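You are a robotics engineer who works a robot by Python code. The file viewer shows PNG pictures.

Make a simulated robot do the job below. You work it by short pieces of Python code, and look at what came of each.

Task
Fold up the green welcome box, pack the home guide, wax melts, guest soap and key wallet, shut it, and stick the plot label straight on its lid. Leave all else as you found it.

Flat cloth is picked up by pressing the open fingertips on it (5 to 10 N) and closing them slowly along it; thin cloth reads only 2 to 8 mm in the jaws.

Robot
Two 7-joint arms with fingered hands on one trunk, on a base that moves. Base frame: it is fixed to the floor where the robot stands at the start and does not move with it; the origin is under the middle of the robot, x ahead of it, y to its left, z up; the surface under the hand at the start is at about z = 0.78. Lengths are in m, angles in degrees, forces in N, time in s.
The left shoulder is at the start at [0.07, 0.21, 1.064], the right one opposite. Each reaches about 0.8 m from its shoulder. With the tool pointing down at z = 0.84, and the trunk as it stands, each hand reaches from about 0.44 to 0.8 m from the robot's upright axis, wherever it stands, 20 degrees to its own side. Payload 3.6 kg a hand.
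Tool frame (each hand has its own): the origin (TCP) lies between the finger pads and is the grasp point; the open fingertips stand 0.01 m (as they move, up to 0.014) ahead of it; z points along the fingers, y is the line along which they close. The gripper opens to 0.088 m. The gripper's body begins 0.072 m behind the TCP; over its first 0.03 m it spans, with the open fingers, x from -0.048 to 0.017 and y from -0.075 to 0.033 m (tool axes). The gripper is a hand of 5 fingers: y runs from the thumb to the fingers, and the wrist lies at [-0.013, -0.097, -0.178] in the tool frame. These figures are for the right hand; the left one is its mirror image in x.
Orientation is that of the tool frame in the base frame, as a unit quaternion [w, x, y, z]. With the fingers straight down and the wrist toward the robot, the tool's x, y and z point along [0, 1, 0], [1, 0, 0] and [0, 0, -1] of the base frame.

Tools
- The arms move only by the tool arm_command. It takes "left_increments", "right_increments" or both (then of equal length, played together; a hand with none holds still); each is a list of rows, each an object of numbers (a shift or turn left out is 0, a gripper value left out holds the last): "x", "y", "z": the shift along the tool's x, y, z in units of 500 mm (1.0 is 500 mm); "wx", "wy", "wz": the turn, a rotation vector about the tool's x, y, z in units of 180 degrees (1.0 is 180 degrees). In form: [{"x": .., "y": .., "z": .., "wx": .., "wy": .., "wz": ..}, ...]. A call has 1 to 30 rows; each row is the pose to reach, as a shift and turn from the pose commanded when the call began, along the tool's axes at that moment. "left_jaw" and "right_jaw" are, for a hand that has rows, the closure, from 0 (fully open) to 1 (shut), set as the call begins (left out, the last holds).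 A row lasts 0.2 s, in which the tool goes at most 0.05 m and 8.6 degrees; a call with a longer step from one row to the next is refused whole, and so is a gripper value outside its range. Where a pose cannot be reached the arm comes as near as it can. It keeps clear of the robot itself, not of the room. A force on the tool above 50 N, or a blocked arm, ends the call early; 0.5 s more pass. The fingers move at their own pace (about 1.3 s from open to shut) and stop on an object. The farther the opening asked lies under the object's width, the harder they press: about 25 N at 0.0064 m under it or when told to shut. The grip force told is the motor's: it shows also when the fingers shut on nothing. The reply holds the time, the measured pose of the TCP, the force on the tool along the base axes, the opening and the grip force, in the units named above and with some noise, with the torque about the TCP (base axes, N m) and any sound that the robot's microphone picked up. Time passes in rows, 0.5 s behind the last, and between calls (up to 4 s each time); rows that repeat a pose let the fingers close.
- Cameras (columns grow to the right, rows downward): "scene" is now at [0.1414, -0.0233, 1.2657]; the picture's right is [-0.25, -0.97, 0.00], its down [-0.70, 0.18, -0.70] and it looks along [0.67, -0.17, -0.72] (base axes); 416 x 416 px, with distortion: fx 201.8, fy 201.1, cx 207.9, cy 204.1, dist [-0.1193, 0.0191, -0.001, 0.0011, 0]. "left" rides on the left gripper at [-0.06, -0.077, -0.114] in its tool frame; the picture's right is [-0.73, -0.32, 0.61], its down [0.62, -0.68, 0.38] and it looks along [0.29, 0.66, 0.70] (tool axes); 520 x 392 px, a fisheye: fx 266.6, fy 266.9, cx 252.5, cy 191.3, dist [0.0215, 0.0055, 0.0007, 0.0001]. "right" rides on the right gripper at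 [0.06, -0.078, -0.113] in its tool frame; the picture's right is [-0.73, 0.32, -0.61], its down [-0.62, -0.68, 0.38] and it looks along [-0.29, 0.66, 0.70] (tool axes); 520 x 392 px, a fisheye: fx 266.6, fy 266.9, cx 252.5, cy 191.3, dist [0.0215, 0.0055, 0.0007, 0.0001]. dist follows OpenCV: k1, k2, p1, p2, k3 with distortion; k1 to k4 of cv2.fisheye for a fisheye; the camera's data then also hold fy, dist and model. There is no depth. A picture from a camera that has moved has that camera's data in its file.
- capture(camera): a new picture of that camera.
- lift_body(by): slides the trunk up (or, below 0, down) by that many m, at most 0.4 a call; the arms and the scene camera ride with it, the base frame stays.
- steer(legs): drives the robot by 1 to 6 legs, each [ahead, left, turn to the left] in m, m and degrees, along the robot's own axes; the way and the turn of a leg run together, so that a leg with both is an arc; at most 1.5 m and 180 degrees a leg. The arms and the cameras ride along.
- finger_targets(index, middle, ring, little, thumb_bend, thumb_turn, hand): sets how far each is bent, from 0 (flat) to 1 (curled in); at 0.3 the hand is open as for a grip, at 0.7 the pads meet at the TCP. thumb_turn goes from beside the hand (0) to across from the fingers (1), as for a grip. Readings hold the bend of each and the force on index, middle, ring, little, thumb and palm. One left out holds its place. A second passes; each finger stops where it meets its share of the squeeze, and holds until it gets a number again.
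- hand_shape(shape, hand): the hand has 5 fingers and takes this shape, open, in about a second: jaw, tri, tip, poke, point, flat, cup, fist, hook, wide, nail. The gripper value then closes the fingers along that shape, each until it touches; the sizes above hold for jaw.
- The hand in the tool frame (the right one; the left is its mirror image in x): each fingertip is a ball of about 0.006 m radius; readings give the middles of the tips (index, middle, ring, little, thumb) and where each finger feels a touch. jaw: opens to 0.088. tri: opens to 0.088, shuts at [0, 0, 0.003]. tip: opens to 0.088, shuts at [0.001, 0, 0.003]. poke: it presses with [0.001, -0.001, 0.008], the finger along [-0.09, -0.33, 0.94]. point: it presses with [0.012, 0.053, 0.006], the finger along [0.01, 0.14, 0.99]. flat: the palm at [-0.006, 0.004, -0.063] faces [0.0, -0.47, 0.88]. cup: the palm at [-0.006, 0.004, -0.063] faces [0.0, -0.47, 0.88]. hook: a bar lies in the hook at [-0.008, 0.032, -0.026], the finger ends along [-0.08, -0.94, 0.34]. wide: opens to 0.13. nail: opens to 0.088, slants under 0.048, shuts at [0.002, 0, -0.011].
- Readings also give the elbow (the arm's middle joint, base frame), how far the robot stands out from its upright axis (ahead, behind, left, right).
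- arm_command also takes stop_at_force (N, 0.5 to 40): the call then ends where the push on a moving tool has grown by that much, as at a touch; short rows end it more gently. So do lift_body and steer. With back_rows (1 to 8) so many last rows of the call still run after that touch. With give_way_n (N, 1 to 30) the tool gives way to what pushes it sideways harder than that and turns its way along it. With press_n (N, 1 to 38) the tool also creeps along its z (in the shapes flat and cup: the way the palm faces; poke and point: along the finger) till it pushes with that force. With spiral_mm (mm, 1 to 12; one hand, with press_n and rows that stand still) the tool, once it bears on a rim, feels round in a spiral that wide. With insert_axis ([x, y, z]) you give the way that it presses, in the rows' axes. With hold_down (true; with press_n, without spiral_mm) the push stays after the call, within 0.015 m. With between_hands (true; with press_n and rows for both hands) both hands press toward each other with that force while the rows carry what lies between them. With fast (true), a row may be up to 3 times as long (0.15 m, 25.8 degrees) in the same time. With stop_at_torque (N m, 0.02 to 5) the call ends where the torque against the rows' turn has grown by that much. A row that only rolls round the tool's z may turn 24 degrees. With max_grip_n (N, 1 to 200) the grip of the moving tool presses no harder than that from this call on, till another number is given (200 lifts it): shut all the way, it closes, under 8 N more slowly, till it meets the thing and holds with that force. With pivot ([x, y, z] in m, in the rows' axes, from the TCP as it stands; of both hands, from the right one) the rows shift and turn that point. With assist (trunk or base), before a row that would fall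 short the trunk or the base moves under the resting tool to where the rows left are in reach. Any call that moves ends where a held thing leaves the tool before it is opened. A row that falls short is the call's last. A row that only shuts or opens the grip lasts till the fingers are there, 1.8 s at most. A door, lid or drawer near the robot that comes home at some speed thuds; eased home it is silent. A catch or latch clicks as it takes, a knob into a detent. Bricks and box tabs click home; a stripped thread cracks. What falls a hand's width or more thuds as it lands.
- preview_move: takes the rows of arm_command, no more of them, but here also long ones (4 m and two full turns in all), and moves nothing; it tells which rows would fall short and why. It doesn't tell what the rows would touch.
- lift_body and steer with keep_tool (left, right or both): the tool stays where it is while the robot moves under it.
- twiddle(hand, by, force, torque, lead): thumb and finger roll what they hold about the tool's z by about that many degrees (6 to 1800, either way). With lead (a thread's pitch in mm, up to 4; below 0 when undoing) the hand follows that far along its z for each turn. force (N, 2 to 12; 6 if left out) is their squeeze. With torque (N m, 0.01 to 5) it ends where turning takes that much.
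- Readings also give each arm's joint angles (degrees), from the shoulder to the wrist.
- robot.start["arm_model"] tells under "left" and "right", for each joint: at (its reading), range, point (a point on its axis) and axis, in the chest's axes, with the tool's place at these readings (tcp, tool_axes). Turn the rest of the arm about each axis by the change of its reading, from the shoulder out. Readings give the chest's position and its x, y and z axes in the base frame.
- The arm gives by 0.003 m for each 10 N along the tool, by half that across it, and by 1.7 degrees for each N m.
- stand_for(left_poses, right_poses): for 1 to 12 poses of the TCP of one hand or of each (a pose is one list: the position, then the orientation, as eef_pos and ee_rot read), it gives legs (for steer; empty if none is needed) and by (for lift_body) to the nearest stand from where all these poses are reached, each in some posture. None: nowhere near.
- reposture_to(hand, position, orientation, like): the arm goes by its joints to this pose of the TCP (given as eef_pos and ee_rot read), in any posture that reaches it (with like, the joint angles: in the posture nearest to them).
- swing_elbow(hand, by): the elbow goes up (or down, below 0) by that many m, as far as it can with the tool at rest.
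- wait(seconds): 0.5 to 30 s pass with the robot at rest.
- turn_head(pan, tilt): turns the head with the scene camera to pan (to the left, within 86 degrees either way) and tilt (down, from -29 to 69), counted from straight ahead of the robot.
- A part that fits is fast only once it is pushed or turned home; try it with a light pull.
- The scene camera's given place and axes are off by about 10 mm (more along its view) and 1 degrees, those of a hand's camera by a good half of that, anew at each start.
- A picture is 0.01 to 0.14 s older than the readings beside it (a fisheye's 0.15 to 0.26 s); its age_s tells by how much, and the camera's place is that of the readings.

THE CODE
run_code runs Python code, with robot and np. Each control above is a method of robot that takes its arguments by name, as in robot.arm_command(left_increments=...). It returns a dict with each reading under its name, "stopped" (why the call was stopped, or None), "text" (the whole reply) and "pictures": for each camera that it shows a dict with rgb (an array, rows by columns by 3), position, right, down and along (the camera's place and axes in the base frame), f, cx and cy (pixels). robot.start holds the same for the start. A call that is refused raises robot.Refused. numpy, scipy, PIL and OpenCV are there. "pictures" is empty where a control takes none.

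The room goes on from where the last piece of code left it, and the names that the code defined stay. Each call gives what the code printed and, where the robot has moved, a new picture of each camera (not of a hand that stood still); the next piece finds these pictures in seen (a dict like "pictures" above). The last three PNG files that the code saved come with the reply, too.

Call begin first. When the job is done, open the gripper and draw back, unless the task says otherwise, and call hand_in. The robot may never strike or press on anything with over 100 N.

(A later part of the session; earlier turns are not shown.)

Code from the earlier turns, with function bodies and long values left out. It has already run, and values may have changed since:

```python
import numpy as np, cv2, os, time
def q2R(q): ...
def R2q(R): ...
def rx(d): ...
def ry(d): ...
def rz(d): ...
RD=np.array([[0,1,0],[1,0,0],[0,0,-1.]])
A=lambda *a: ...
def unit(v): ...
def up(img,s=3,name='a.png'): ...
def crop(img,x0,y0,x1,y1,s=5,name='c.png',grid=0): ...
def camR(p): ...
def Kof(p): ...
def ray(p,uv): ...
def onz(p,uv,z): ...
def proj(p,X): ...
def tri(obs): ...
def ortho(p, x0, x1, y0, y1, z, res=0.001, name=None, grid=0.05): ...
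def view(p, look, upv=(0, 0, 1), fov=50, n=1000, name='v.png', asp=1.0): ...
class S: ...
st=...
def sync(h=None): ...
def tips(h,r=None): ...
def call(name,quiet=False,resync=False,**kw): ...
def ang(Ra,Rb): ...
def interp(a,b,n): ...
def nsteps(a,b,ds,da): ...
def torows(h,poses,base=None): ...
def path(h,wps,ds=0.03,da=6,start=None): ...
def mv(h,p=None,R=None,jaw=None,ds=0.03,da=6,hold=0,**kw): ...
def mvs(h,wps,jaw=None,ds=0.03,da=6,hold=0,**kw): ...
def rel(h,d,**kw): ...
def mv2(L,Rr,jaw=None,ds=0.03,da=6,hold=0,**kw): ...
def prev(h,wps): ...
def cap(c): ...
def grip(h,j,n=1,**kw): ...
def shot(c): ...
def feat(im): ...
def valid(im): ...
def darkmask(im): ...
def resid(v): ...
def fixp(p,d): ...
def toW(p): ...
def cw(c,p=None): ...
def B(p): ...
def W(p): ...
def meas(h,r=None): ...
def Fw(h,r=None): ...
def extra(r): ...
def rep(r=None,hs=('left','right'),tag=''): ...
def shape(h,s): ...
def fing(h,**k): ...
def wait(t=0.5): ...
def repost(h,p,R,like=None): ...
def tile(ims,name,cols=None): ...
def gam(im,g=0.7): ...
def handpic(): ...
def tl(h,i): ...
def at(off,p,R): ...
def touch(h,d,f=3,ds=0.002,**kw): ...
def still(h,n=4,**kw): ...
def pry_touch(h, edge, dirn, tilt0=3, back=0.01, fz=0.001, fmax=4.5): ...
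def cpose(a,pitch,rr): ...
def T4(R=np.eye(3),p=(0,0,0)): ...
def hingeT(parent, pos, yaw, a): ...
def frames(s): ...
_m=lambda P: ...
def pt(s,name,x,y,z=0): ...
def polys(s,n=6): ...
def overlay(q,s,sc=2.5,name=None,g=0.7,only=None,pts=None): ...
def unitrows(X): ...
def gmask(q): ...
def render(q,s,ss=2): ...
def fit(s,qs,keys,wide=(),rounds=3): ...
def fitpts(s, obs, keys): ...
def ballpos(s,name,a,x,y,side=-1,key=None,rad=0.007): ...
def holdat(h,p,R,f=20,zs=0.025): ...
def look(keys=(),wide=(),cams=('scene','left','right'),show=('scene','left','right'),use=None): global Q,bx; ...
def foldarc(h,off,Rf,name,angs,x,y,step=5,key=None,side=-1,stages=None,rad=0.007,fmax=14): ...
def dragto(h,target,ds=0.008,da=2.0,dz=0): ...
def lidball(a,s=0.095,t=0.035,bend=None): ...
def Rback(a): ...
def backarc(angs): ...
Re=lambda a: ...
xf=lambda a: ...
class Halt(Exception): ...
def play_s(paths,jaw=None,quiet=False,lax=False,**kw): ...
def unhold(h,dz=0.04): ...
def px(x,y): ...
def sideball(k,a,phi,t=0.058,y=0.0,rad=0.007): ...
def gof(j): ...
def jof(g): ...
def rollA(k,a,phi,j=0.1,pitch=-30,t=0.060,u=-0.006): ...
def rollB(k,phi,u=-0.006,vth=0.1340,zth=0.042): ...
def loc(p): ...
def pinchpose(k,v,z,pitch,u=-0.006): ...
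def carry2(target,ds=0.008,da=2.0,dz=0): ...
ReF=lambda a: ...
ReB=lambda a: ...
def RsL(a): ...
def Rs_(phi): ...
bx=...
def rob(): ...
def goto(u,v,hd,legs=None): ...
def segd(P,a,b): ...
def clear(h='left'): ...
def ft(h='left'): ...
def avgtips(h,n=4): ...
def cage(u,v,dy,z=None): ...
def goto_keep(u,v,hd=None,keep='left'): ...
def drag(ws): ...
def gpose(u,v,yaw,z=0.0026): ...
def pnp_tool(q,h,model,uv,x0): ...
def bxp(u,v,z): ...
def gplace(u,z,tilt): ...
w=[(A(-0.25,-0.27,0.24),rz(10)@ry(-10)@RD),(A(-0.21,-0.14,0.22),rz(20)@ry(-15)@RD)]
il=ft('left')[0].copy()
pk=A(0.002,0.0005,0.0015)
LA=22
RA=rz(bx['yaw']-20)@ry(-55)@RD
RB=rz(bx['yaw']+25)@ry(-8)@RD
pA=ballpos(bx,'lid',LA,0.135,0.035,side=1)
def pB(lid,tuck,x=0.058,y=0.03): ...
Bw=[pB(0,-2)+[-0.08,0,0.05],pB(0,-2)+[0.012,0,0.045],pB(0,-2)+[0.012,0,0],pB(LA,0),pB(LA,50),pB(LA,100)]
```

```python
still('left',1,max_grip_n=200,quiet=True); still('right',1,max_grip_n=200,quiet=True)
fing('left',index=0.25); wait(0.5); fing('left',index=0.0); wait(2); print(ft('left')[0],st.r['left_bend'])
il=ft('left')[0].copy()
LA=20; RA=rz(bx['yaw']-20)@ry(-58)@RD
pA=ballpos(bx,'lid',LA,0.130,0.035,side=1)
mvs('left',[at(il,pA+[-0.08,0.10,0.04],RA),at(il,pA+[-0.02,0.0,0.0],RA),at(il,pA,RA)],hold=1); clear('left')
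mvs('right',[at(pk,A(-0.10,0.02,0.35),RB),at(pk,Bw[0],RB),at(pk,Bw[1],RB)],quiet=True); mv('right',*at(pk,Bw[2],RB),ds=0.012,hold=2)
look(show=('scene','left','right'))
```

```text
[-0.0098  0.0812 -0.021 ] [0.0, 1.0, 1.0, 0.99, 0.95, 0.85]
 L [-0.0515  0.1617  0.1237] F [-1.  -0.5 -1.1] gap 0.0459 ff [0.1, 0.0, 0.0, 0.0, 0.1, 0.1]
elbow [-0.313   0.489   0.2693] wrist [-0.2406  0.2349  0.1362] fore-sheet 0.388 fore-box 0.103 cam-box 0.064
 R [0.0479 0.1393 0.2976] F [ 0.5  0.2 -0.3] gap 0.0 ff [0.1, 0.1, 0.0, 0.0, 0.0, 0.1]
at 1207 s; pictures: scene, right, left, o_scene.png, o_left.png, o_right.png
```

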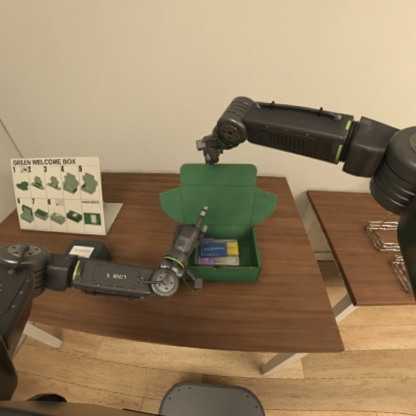

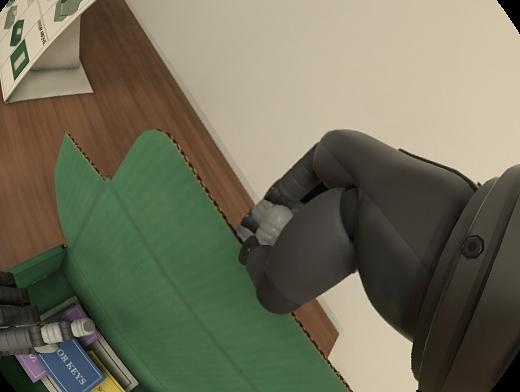

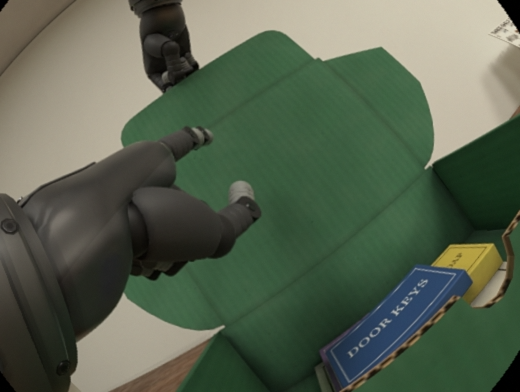

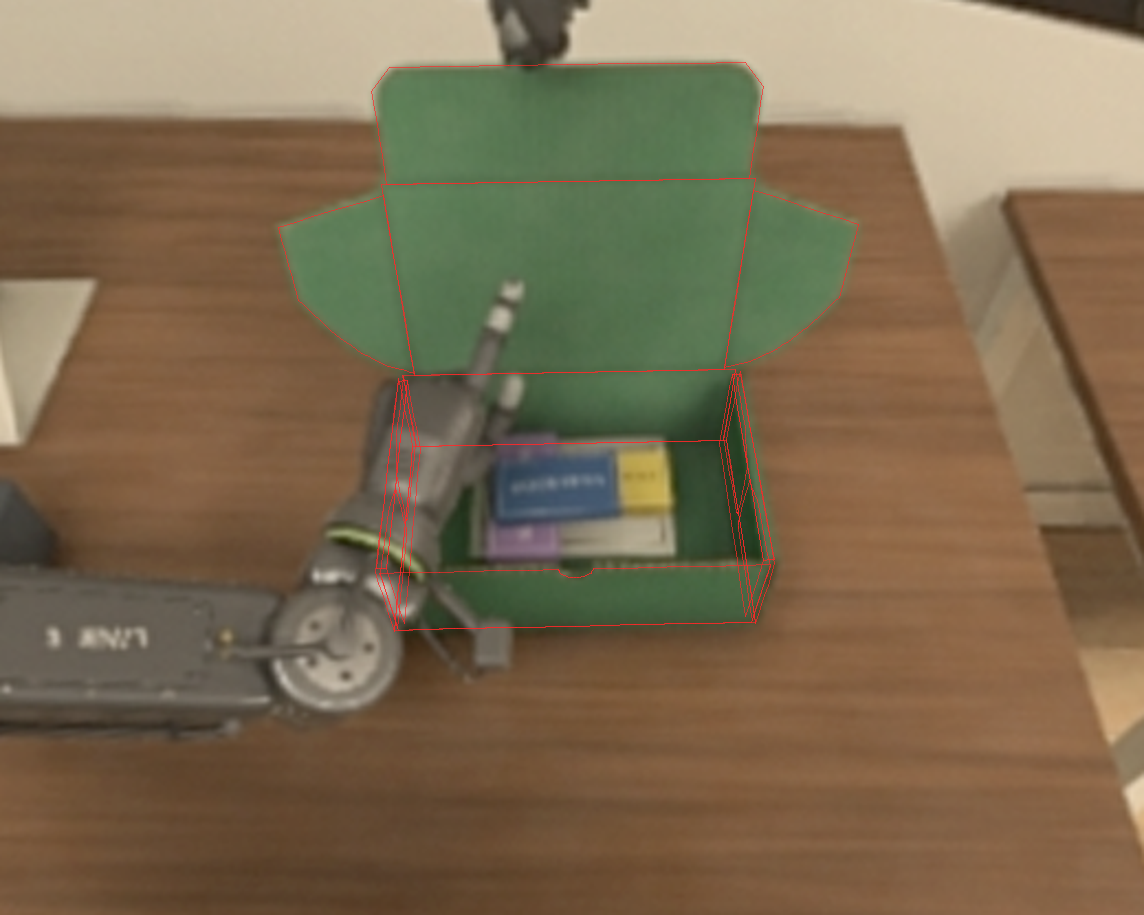

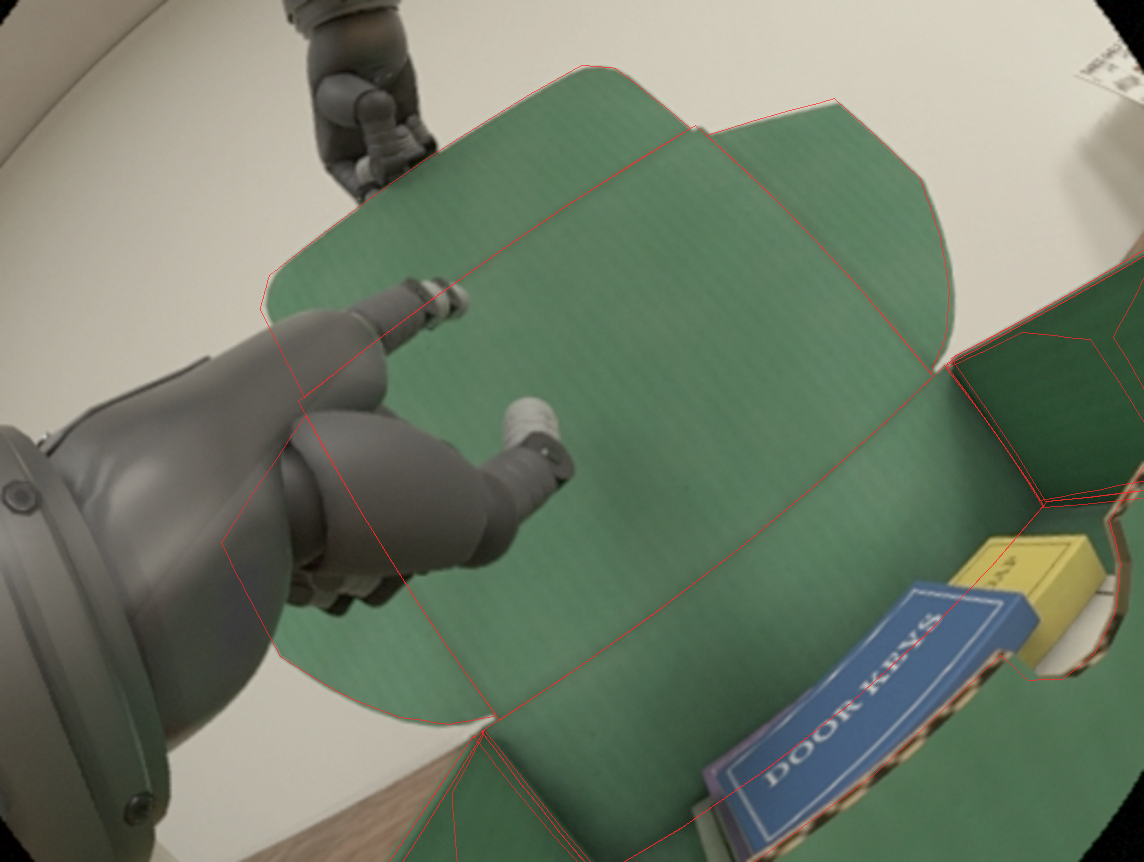

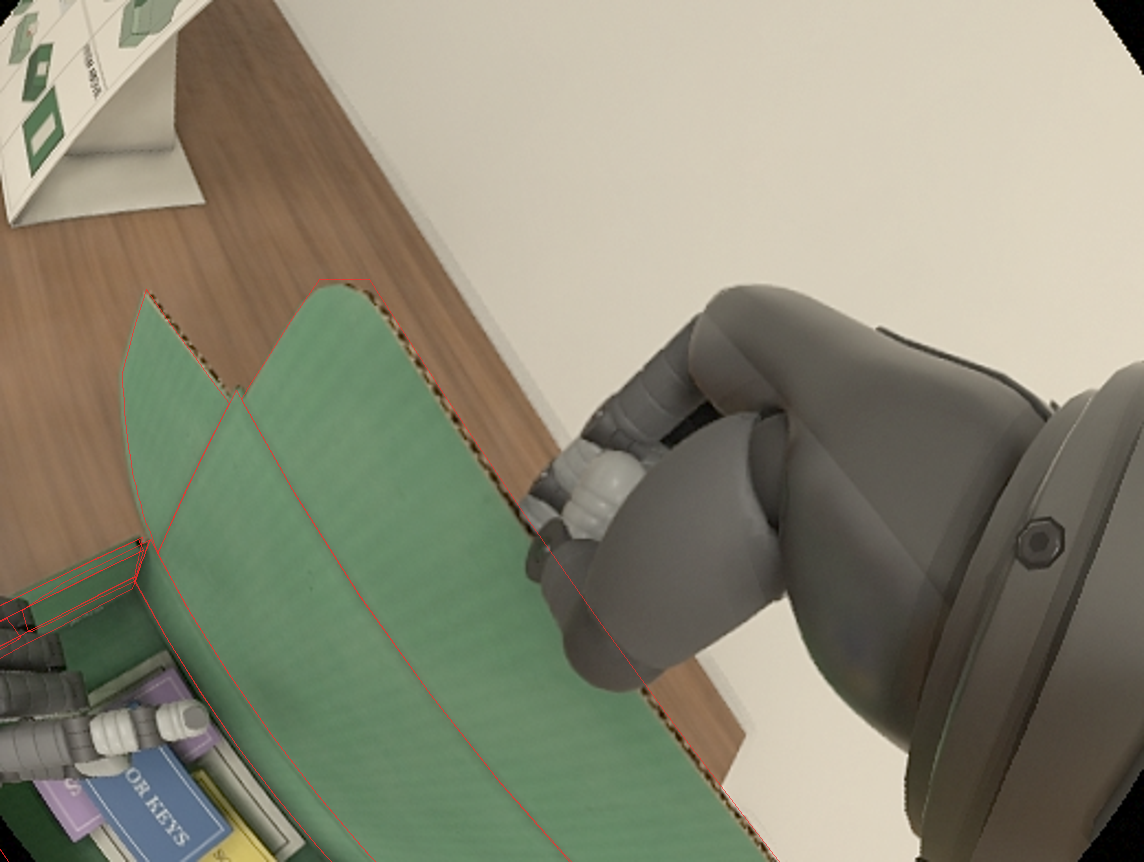

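```python
def pB(lid,tuck,x=0.057,y=0.034): return ballpos({**bx,'lid':lid},'tuck',tuck,x,y,side=-1)
mvs('right',[at(pk,pB(l,0),RB) for l in (0,7,14,LA)],ds=0.006,quiet=True); rep()
mvs('right',[at(pk,pB(LA,t),RB) for t in range(5,46,5)],ds=0.006,hold=2,quiet=True); rep()
bx['lid']=LA; bx['tuck']=42
look(keys=('u','v','yaw','lid','tuck'),show=('scene','left','right'))
```

```text
L [-0.0526  0.1618  0.1224] F [-0.4 -1.2 -0.1] gap 0.0459 ff [0.1, 0.0, 0.0, 0.1, 0.1, 0.0]
 R [-0.0412  0.1401  0.2899] F [ 1.   0.4 -0.5] gap 0.0 ff [1.1, 0.0, 0.0, 0.1, 0.0, 0.1]
 L [-0.0542  0.1616  0.122 ] F [-5.7 -2.1 -4. ] gap 0.0459 ff [6.7, 0.0, 0.0, 0.1, 0.0, 0.0]
 R [-0.0776  0.1374  0.2685] F [4.1 0.9 2.7] gap 0.0 ff [5.0, 0.0, 0.0, 0.0, 0.1, 0.0]
fit 24253 {'u': -0.0652, 'v': 0.111, 'yaw': 3.2, 'lid': 23.2, 'tuck': 31.8}
at 1214 s; pictures: scene, right, o_scene.png, o_left.png, o_right.png
```

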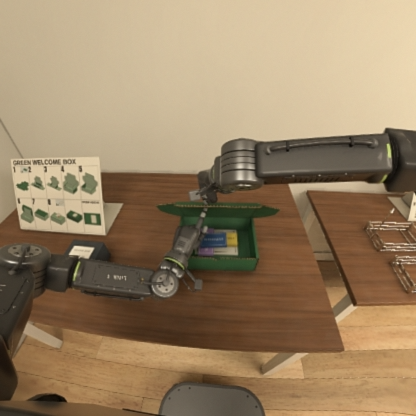

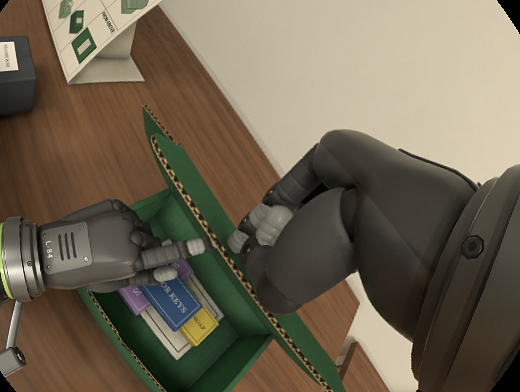

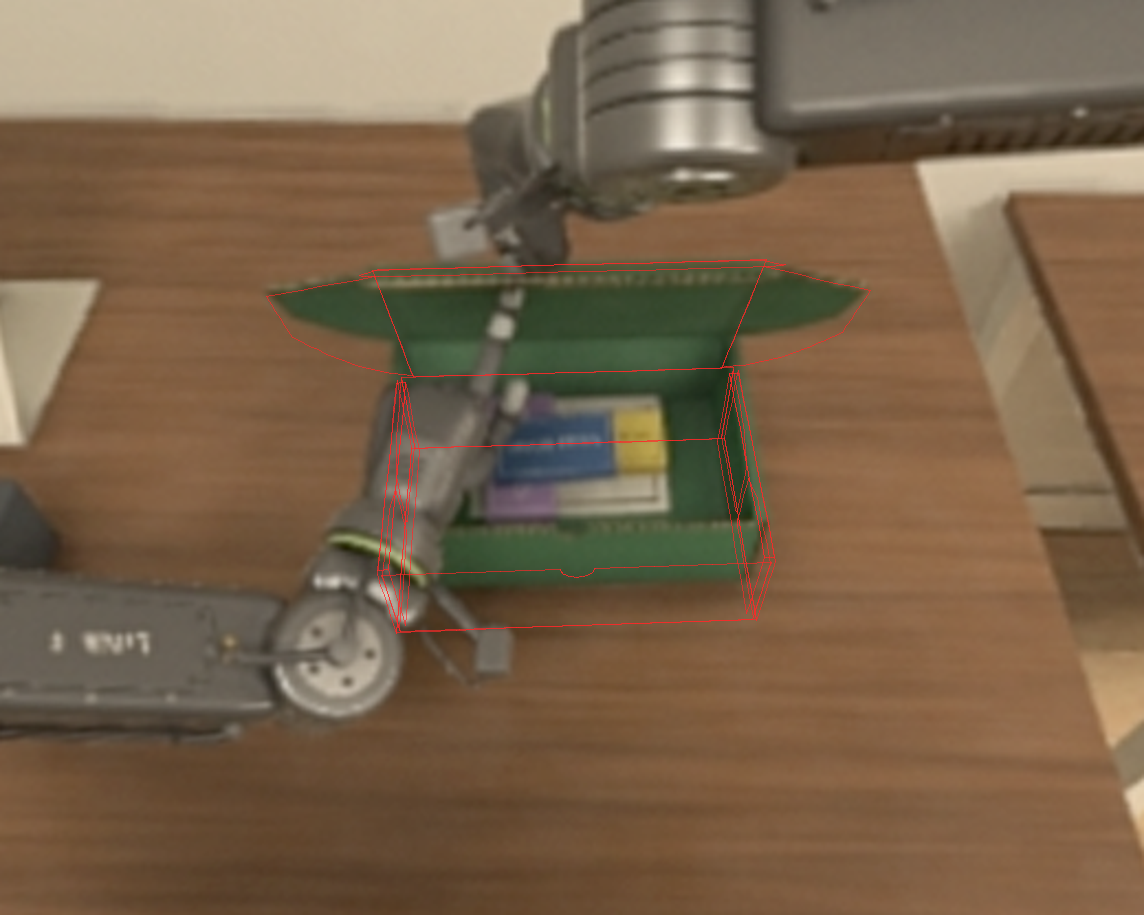

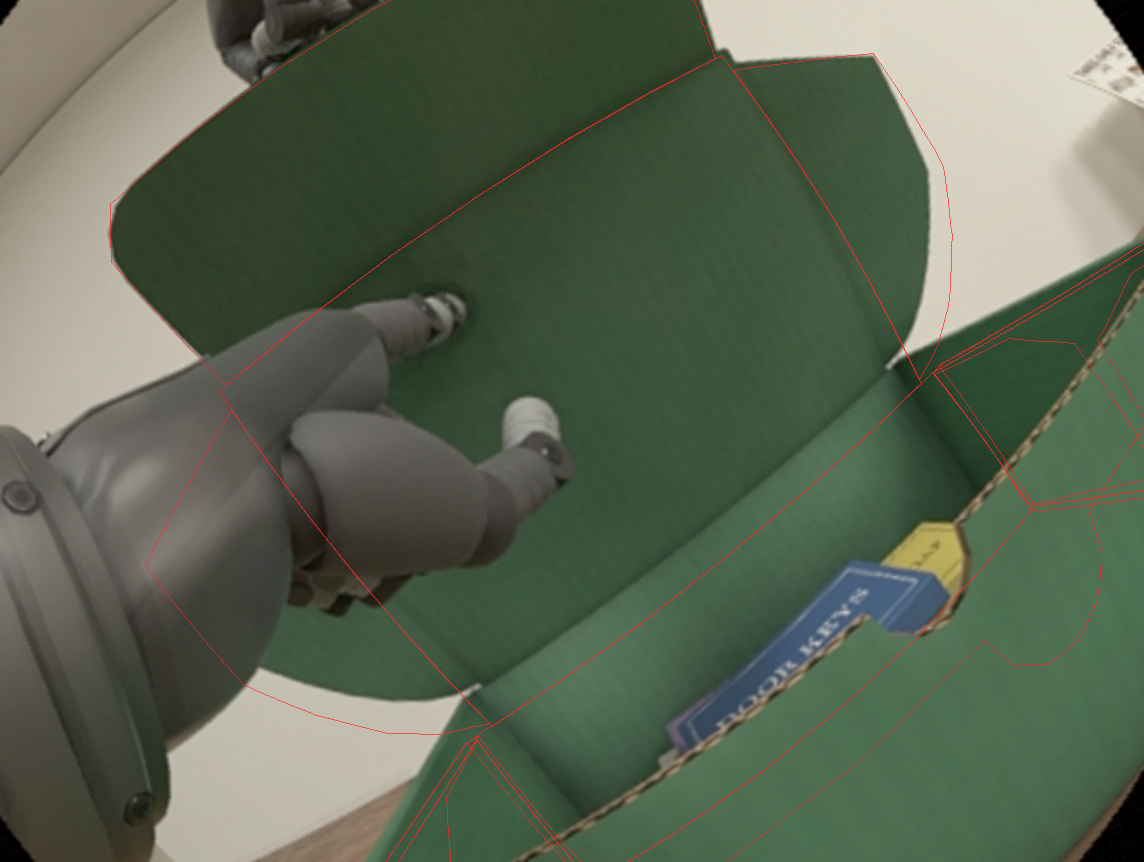

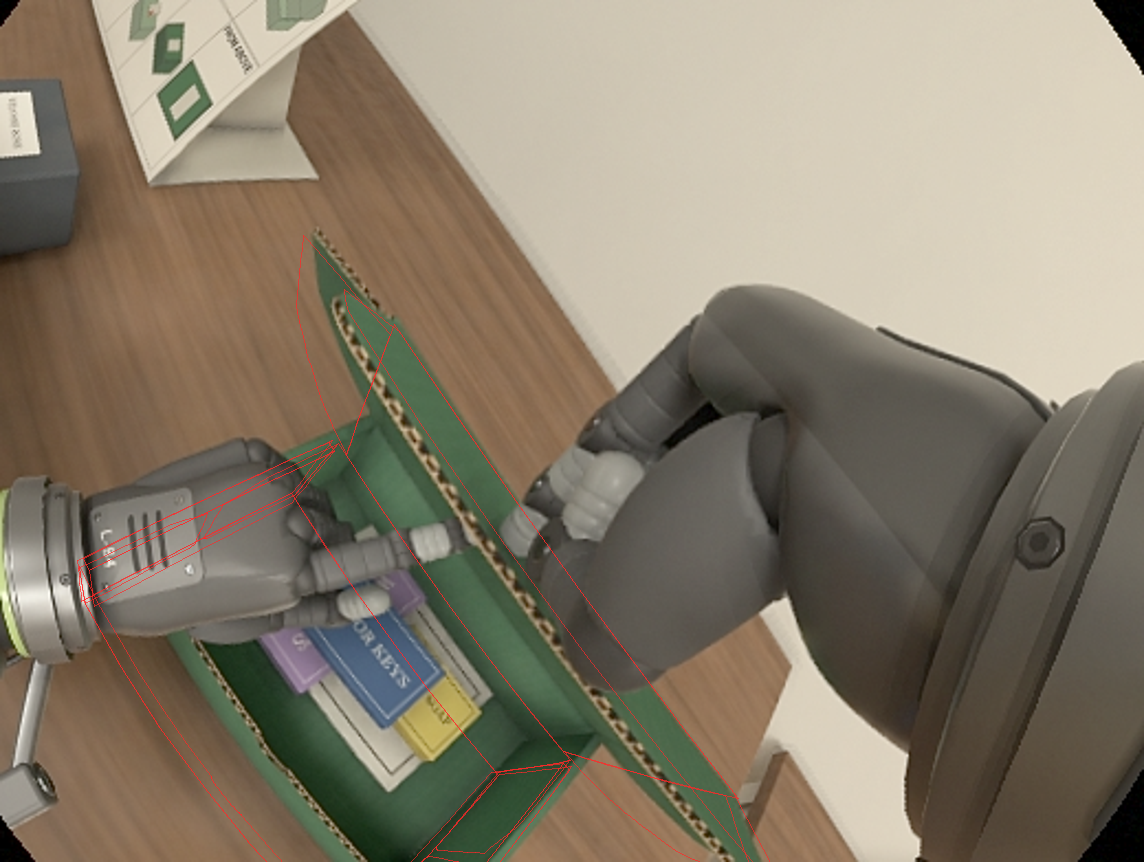

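```python
bx.update(u=-0.030,lid=35,tuck=22,yaw=3)
look(keys=('u','v','yaw','lid','tuck','back'),show=('scene','left','right'))
print(tips('left')[0],tips('right')[0])
def inpanel(name,p): return (np.linalg.inv(frames(bx)[name])@np.r_[p,1])[:3]
print(inpanel('lid',tips('left')[0]),inpanel('tuck',tips('right')[0]))
```

```text
fit 23294 {'u': -0.027, 'v': 0.107, 'yaw': -0.4, 'lid': 33.0, 'tuck': 20.5, 'back': 88.0}
[-0.0322  0.1463  0.2008] [-0.0817  0.1383  0.2671]
[0.15   0.0392 0.0139] [ 0.0755  0.0309 -0.0045]
at 1215 s; pictures: o_scene.png, o_left.png, o_right.png
```

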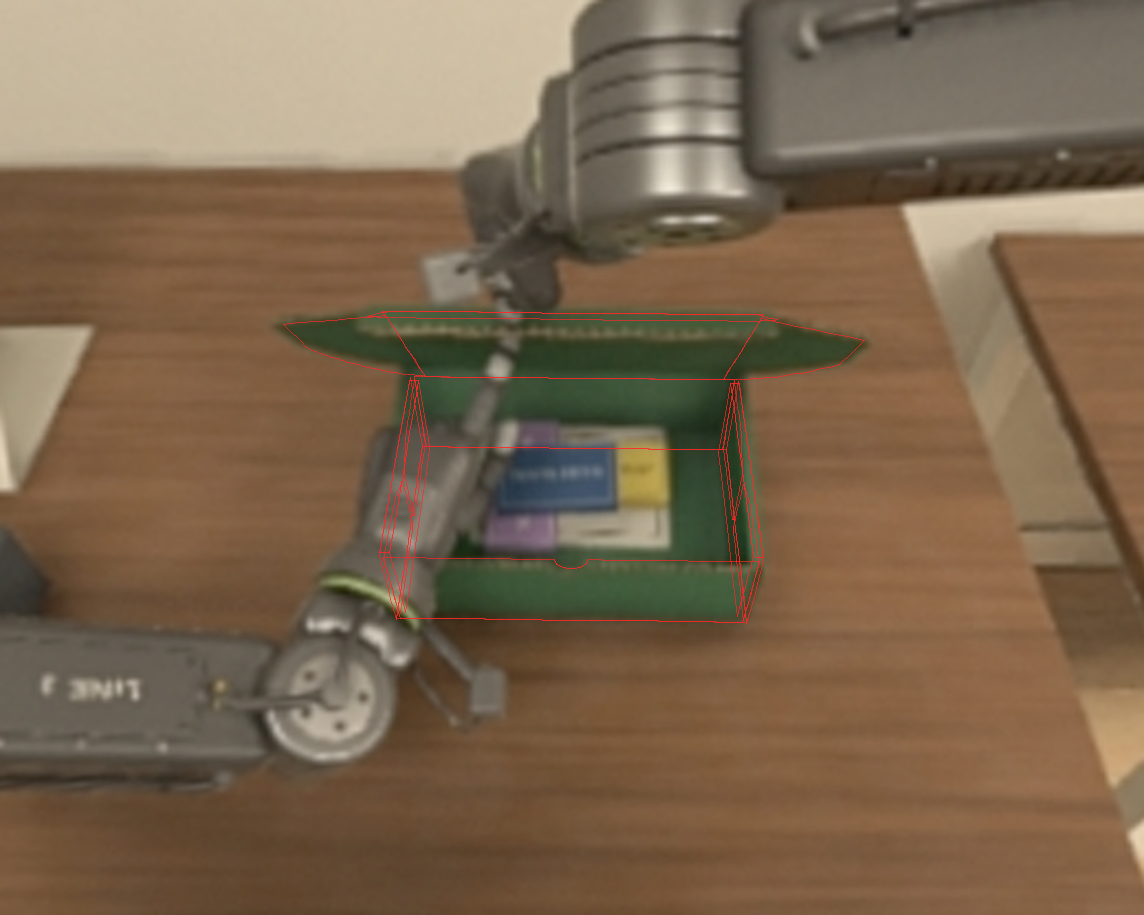

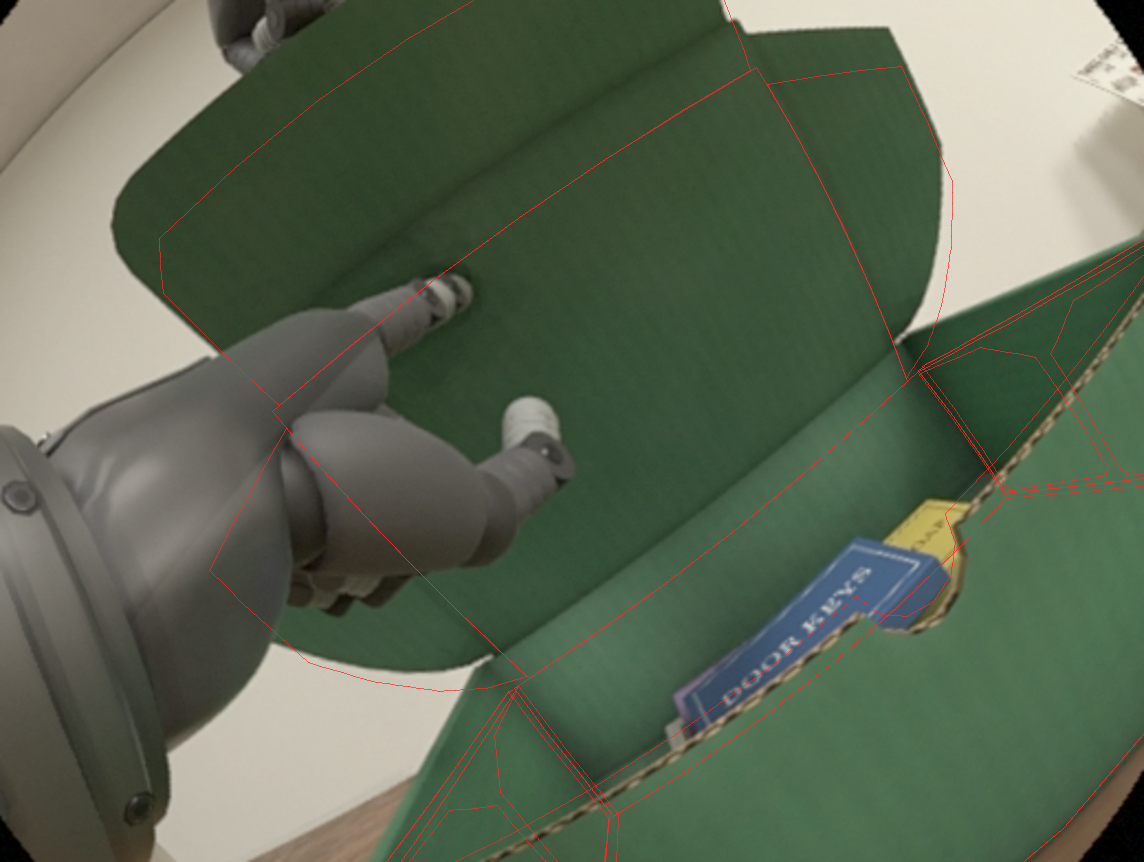

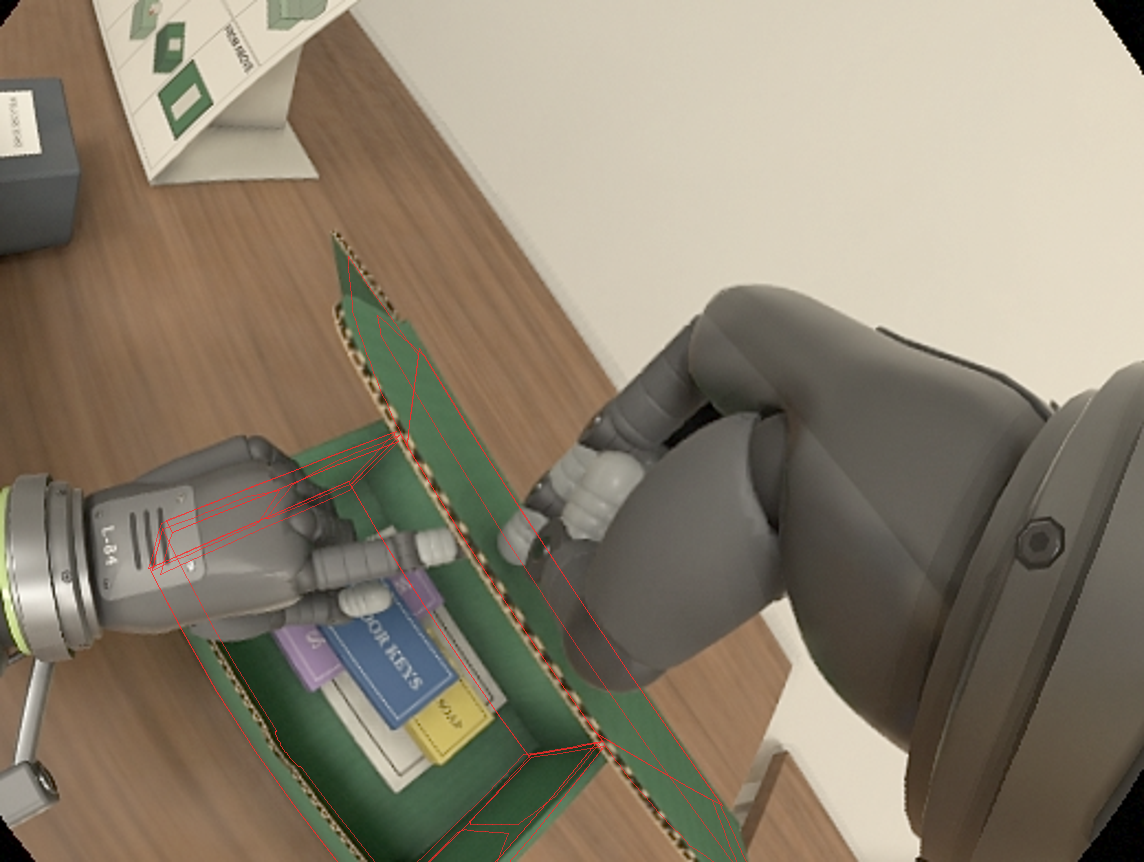

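```python
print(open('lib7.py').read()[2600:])
wait(1); rep()
Q={c:cw(c) for c in ('scene','left','right')}
for c in ('left','right'): up(gam(Q[c]['rgb']),2.2,'r_%s.png'%c)
```

```text
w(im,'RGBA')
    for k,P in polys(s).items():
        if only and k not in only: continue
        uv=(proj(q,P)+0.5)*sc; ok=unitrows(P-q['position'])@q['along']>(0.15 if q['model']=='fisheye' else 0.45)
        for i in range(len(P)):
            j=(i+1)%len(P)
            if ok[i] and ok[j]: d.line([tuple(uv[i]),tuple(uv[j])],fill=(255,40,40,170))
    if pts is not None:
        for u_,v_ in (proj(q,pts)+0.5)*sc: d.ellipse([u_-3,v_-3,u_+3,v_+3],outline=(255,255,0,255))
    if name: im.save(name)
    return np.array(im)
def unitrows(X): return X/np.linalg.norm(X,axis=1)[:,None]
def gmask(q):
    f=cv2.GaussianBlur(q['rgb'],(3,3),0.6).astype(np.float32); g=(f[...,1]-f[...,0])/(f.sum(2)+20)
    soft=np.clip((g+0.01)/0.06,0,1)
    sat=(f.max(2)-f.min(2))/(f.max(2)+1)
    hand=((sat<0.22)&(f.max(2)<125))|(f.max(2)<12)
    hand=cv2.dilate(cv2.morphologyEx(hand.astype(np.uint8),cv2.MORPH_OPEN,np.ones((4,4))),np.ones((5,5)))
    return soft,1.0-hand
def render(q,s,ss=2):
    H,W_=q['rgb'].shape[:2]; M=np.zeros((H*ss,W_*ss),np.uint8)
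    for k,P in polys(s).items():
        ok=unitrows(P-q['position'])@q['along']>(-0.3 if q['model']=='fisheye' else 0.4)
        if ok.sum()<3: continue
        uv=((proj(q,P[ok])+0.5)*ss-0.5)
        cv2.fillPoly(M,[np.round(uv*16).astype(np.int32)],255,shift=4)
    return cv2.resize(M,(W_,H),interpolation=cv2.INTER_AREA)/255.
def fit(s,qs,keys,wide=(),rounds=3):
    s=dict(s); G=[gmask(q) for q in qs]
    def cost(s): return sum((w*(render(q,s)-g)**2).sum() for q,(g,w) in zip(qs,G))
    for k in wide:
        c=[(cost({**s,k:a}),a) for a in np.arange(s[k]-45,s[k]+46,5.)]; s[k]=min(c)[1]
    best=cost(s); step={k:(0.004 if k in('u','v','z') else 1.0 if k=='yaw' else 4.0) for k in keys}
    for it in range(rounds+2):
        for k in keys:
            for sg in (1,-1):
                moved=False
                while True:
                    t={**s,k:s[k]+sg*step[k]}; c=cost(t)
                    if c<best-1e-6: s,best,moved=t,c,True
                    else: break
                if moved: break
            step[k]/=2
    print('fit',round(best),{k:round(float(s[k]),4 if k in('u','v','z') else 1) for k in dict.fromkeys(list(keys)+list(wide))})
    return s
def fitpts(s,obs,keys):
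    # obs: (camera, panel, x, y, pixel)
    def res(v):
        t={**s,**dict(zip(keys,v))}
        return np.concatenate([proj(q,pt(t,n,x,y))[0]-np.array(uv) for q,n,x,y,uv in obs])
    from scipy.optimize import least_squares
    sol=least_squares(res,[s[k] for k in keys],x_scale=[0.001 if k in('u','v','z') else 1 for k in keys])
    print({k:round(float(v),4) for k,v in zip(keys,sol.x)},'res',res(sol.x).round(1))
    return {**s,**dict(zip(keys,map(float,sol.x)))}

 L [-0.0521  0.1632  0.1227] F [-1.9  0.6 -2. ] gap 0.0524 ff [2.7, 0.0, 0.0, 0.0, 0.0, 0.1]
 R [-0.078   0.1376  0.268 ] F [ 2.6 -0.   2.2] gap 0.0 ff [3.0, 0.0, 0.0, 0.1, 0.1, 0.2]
at 1216 s; pictures: scene, left, r_left.png, r_right.png
```

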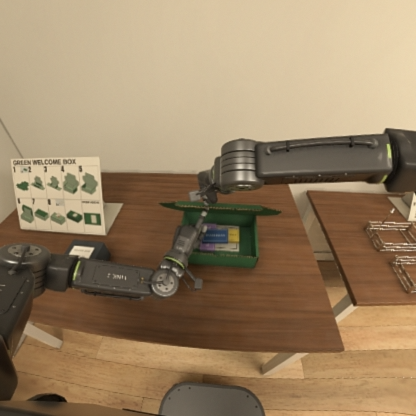

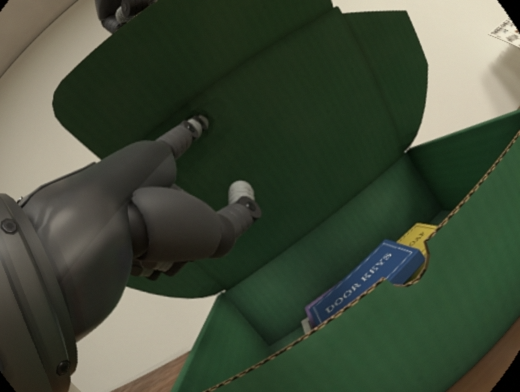

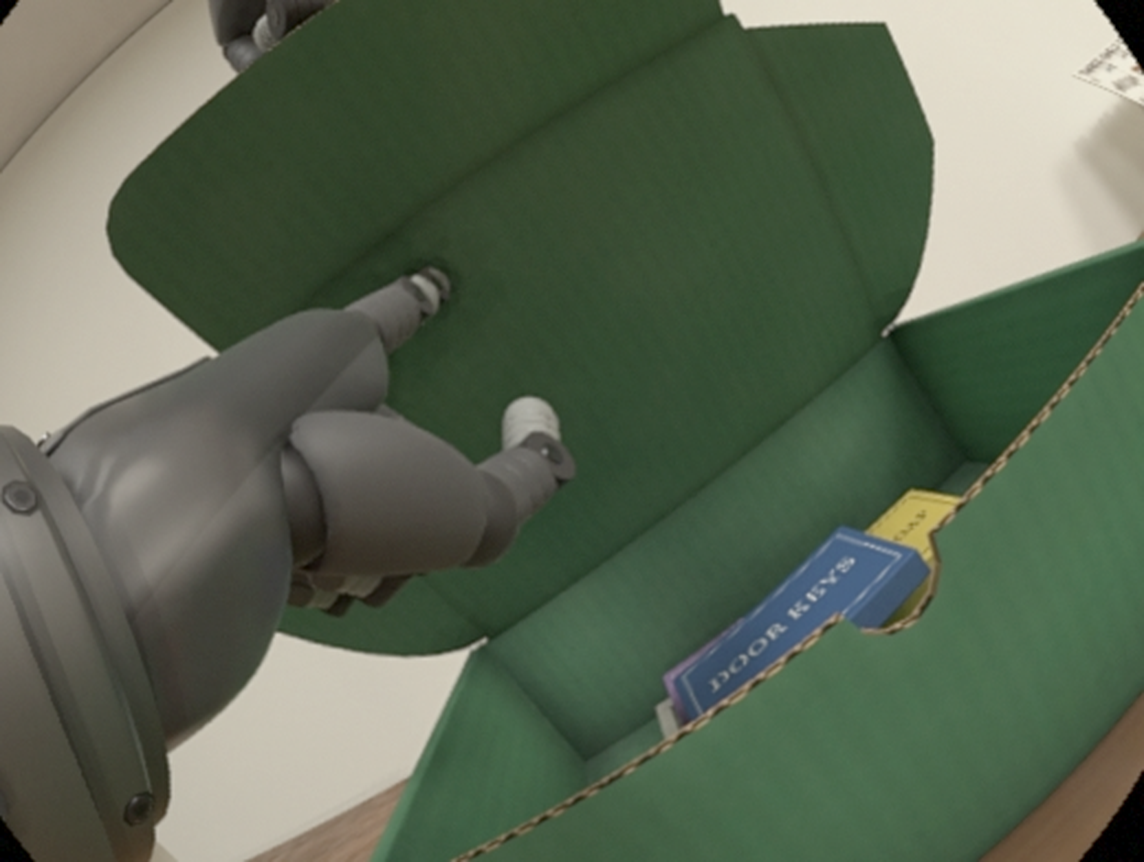

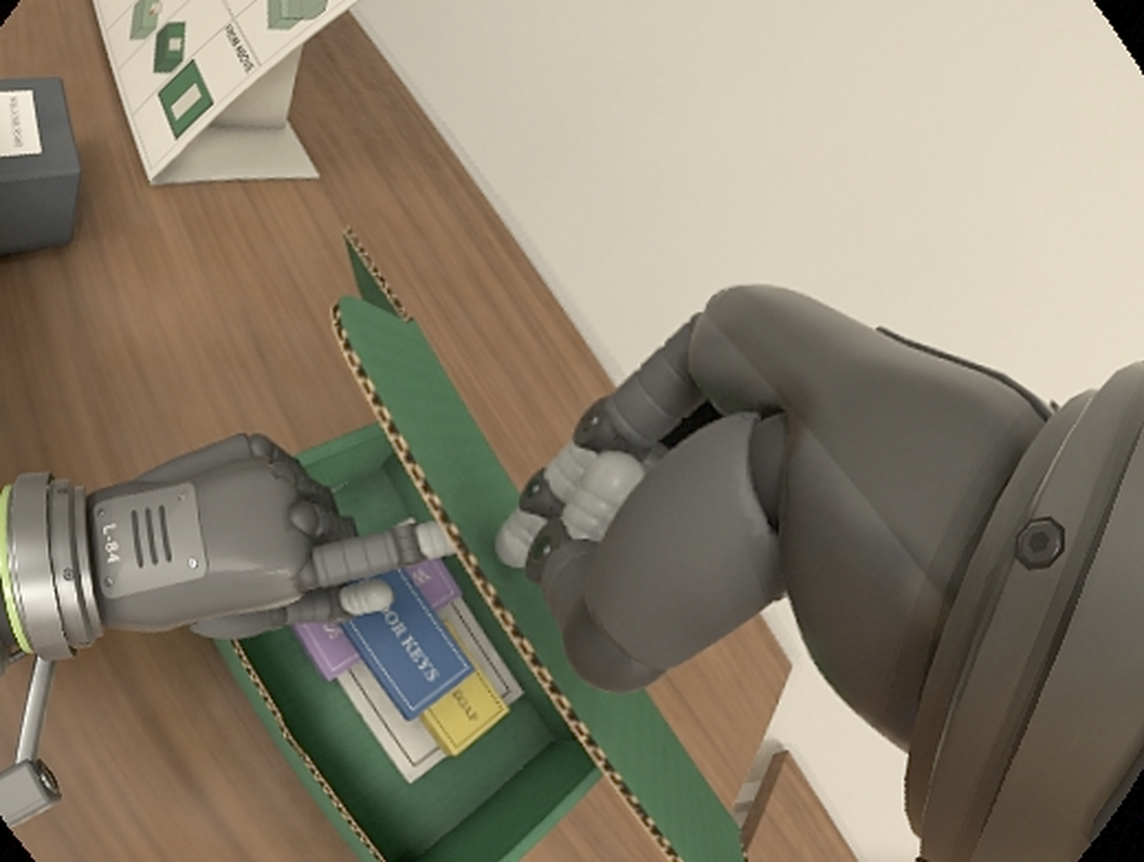

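```python
sync('right')
mvs('right',[at(pk,A(-0.055,0.14,0.29),RB),at(pk,A(-0.01,0.14,0.305),RB),at(pk,A(0.04,0.14,0.325),RB),at(pk,A(0.045,0.14,0.35),RB)],ds=0.005,hold=1,quiet=True); rep()
mv('right',*at(pk,A(-0.06,0.02,0.36),RB),quiet=True)
sync('left'); rel('left',[-0.09,0.04,0.02],quiet=True,hold=2); wait(1); print(ft('left')[0],st.r['left_bend'])
bx.update(u=-0.02,lid=5,tuck=3,yaw=-1,back=87)
look(keys=('u','v','yaw','lid','tuck'),wide=('lid',),show=('scene','left','right'))
```

```text
L [-0.0512  0.162   0.1219] F [ 0.1 -0.3  0.7] gap 0.0452 ff [0.0, 0.0, 0.0, 0.0, 0.0, 0.0]
 R [0.0453 0.1396 0.3489] F [-0.7 -0.1  0.4] gap 0.0 ff [0.1, 0.1, 0.1, 0.0, 0.0, 0.0]
[-0.0105  0.0816 -0.0201] [0.0, 1.0, 1.0, 0.99, 0.95, 0.85]
fit 6090 {'u': -0.0185, 'v': 0.107, 'yaw': -1.2, 'lid': 10.0, 'tuck': 11.0}
at 1228 s; pictures: scene, right, left, o_scene.png, o_left.png, o_right.png
```

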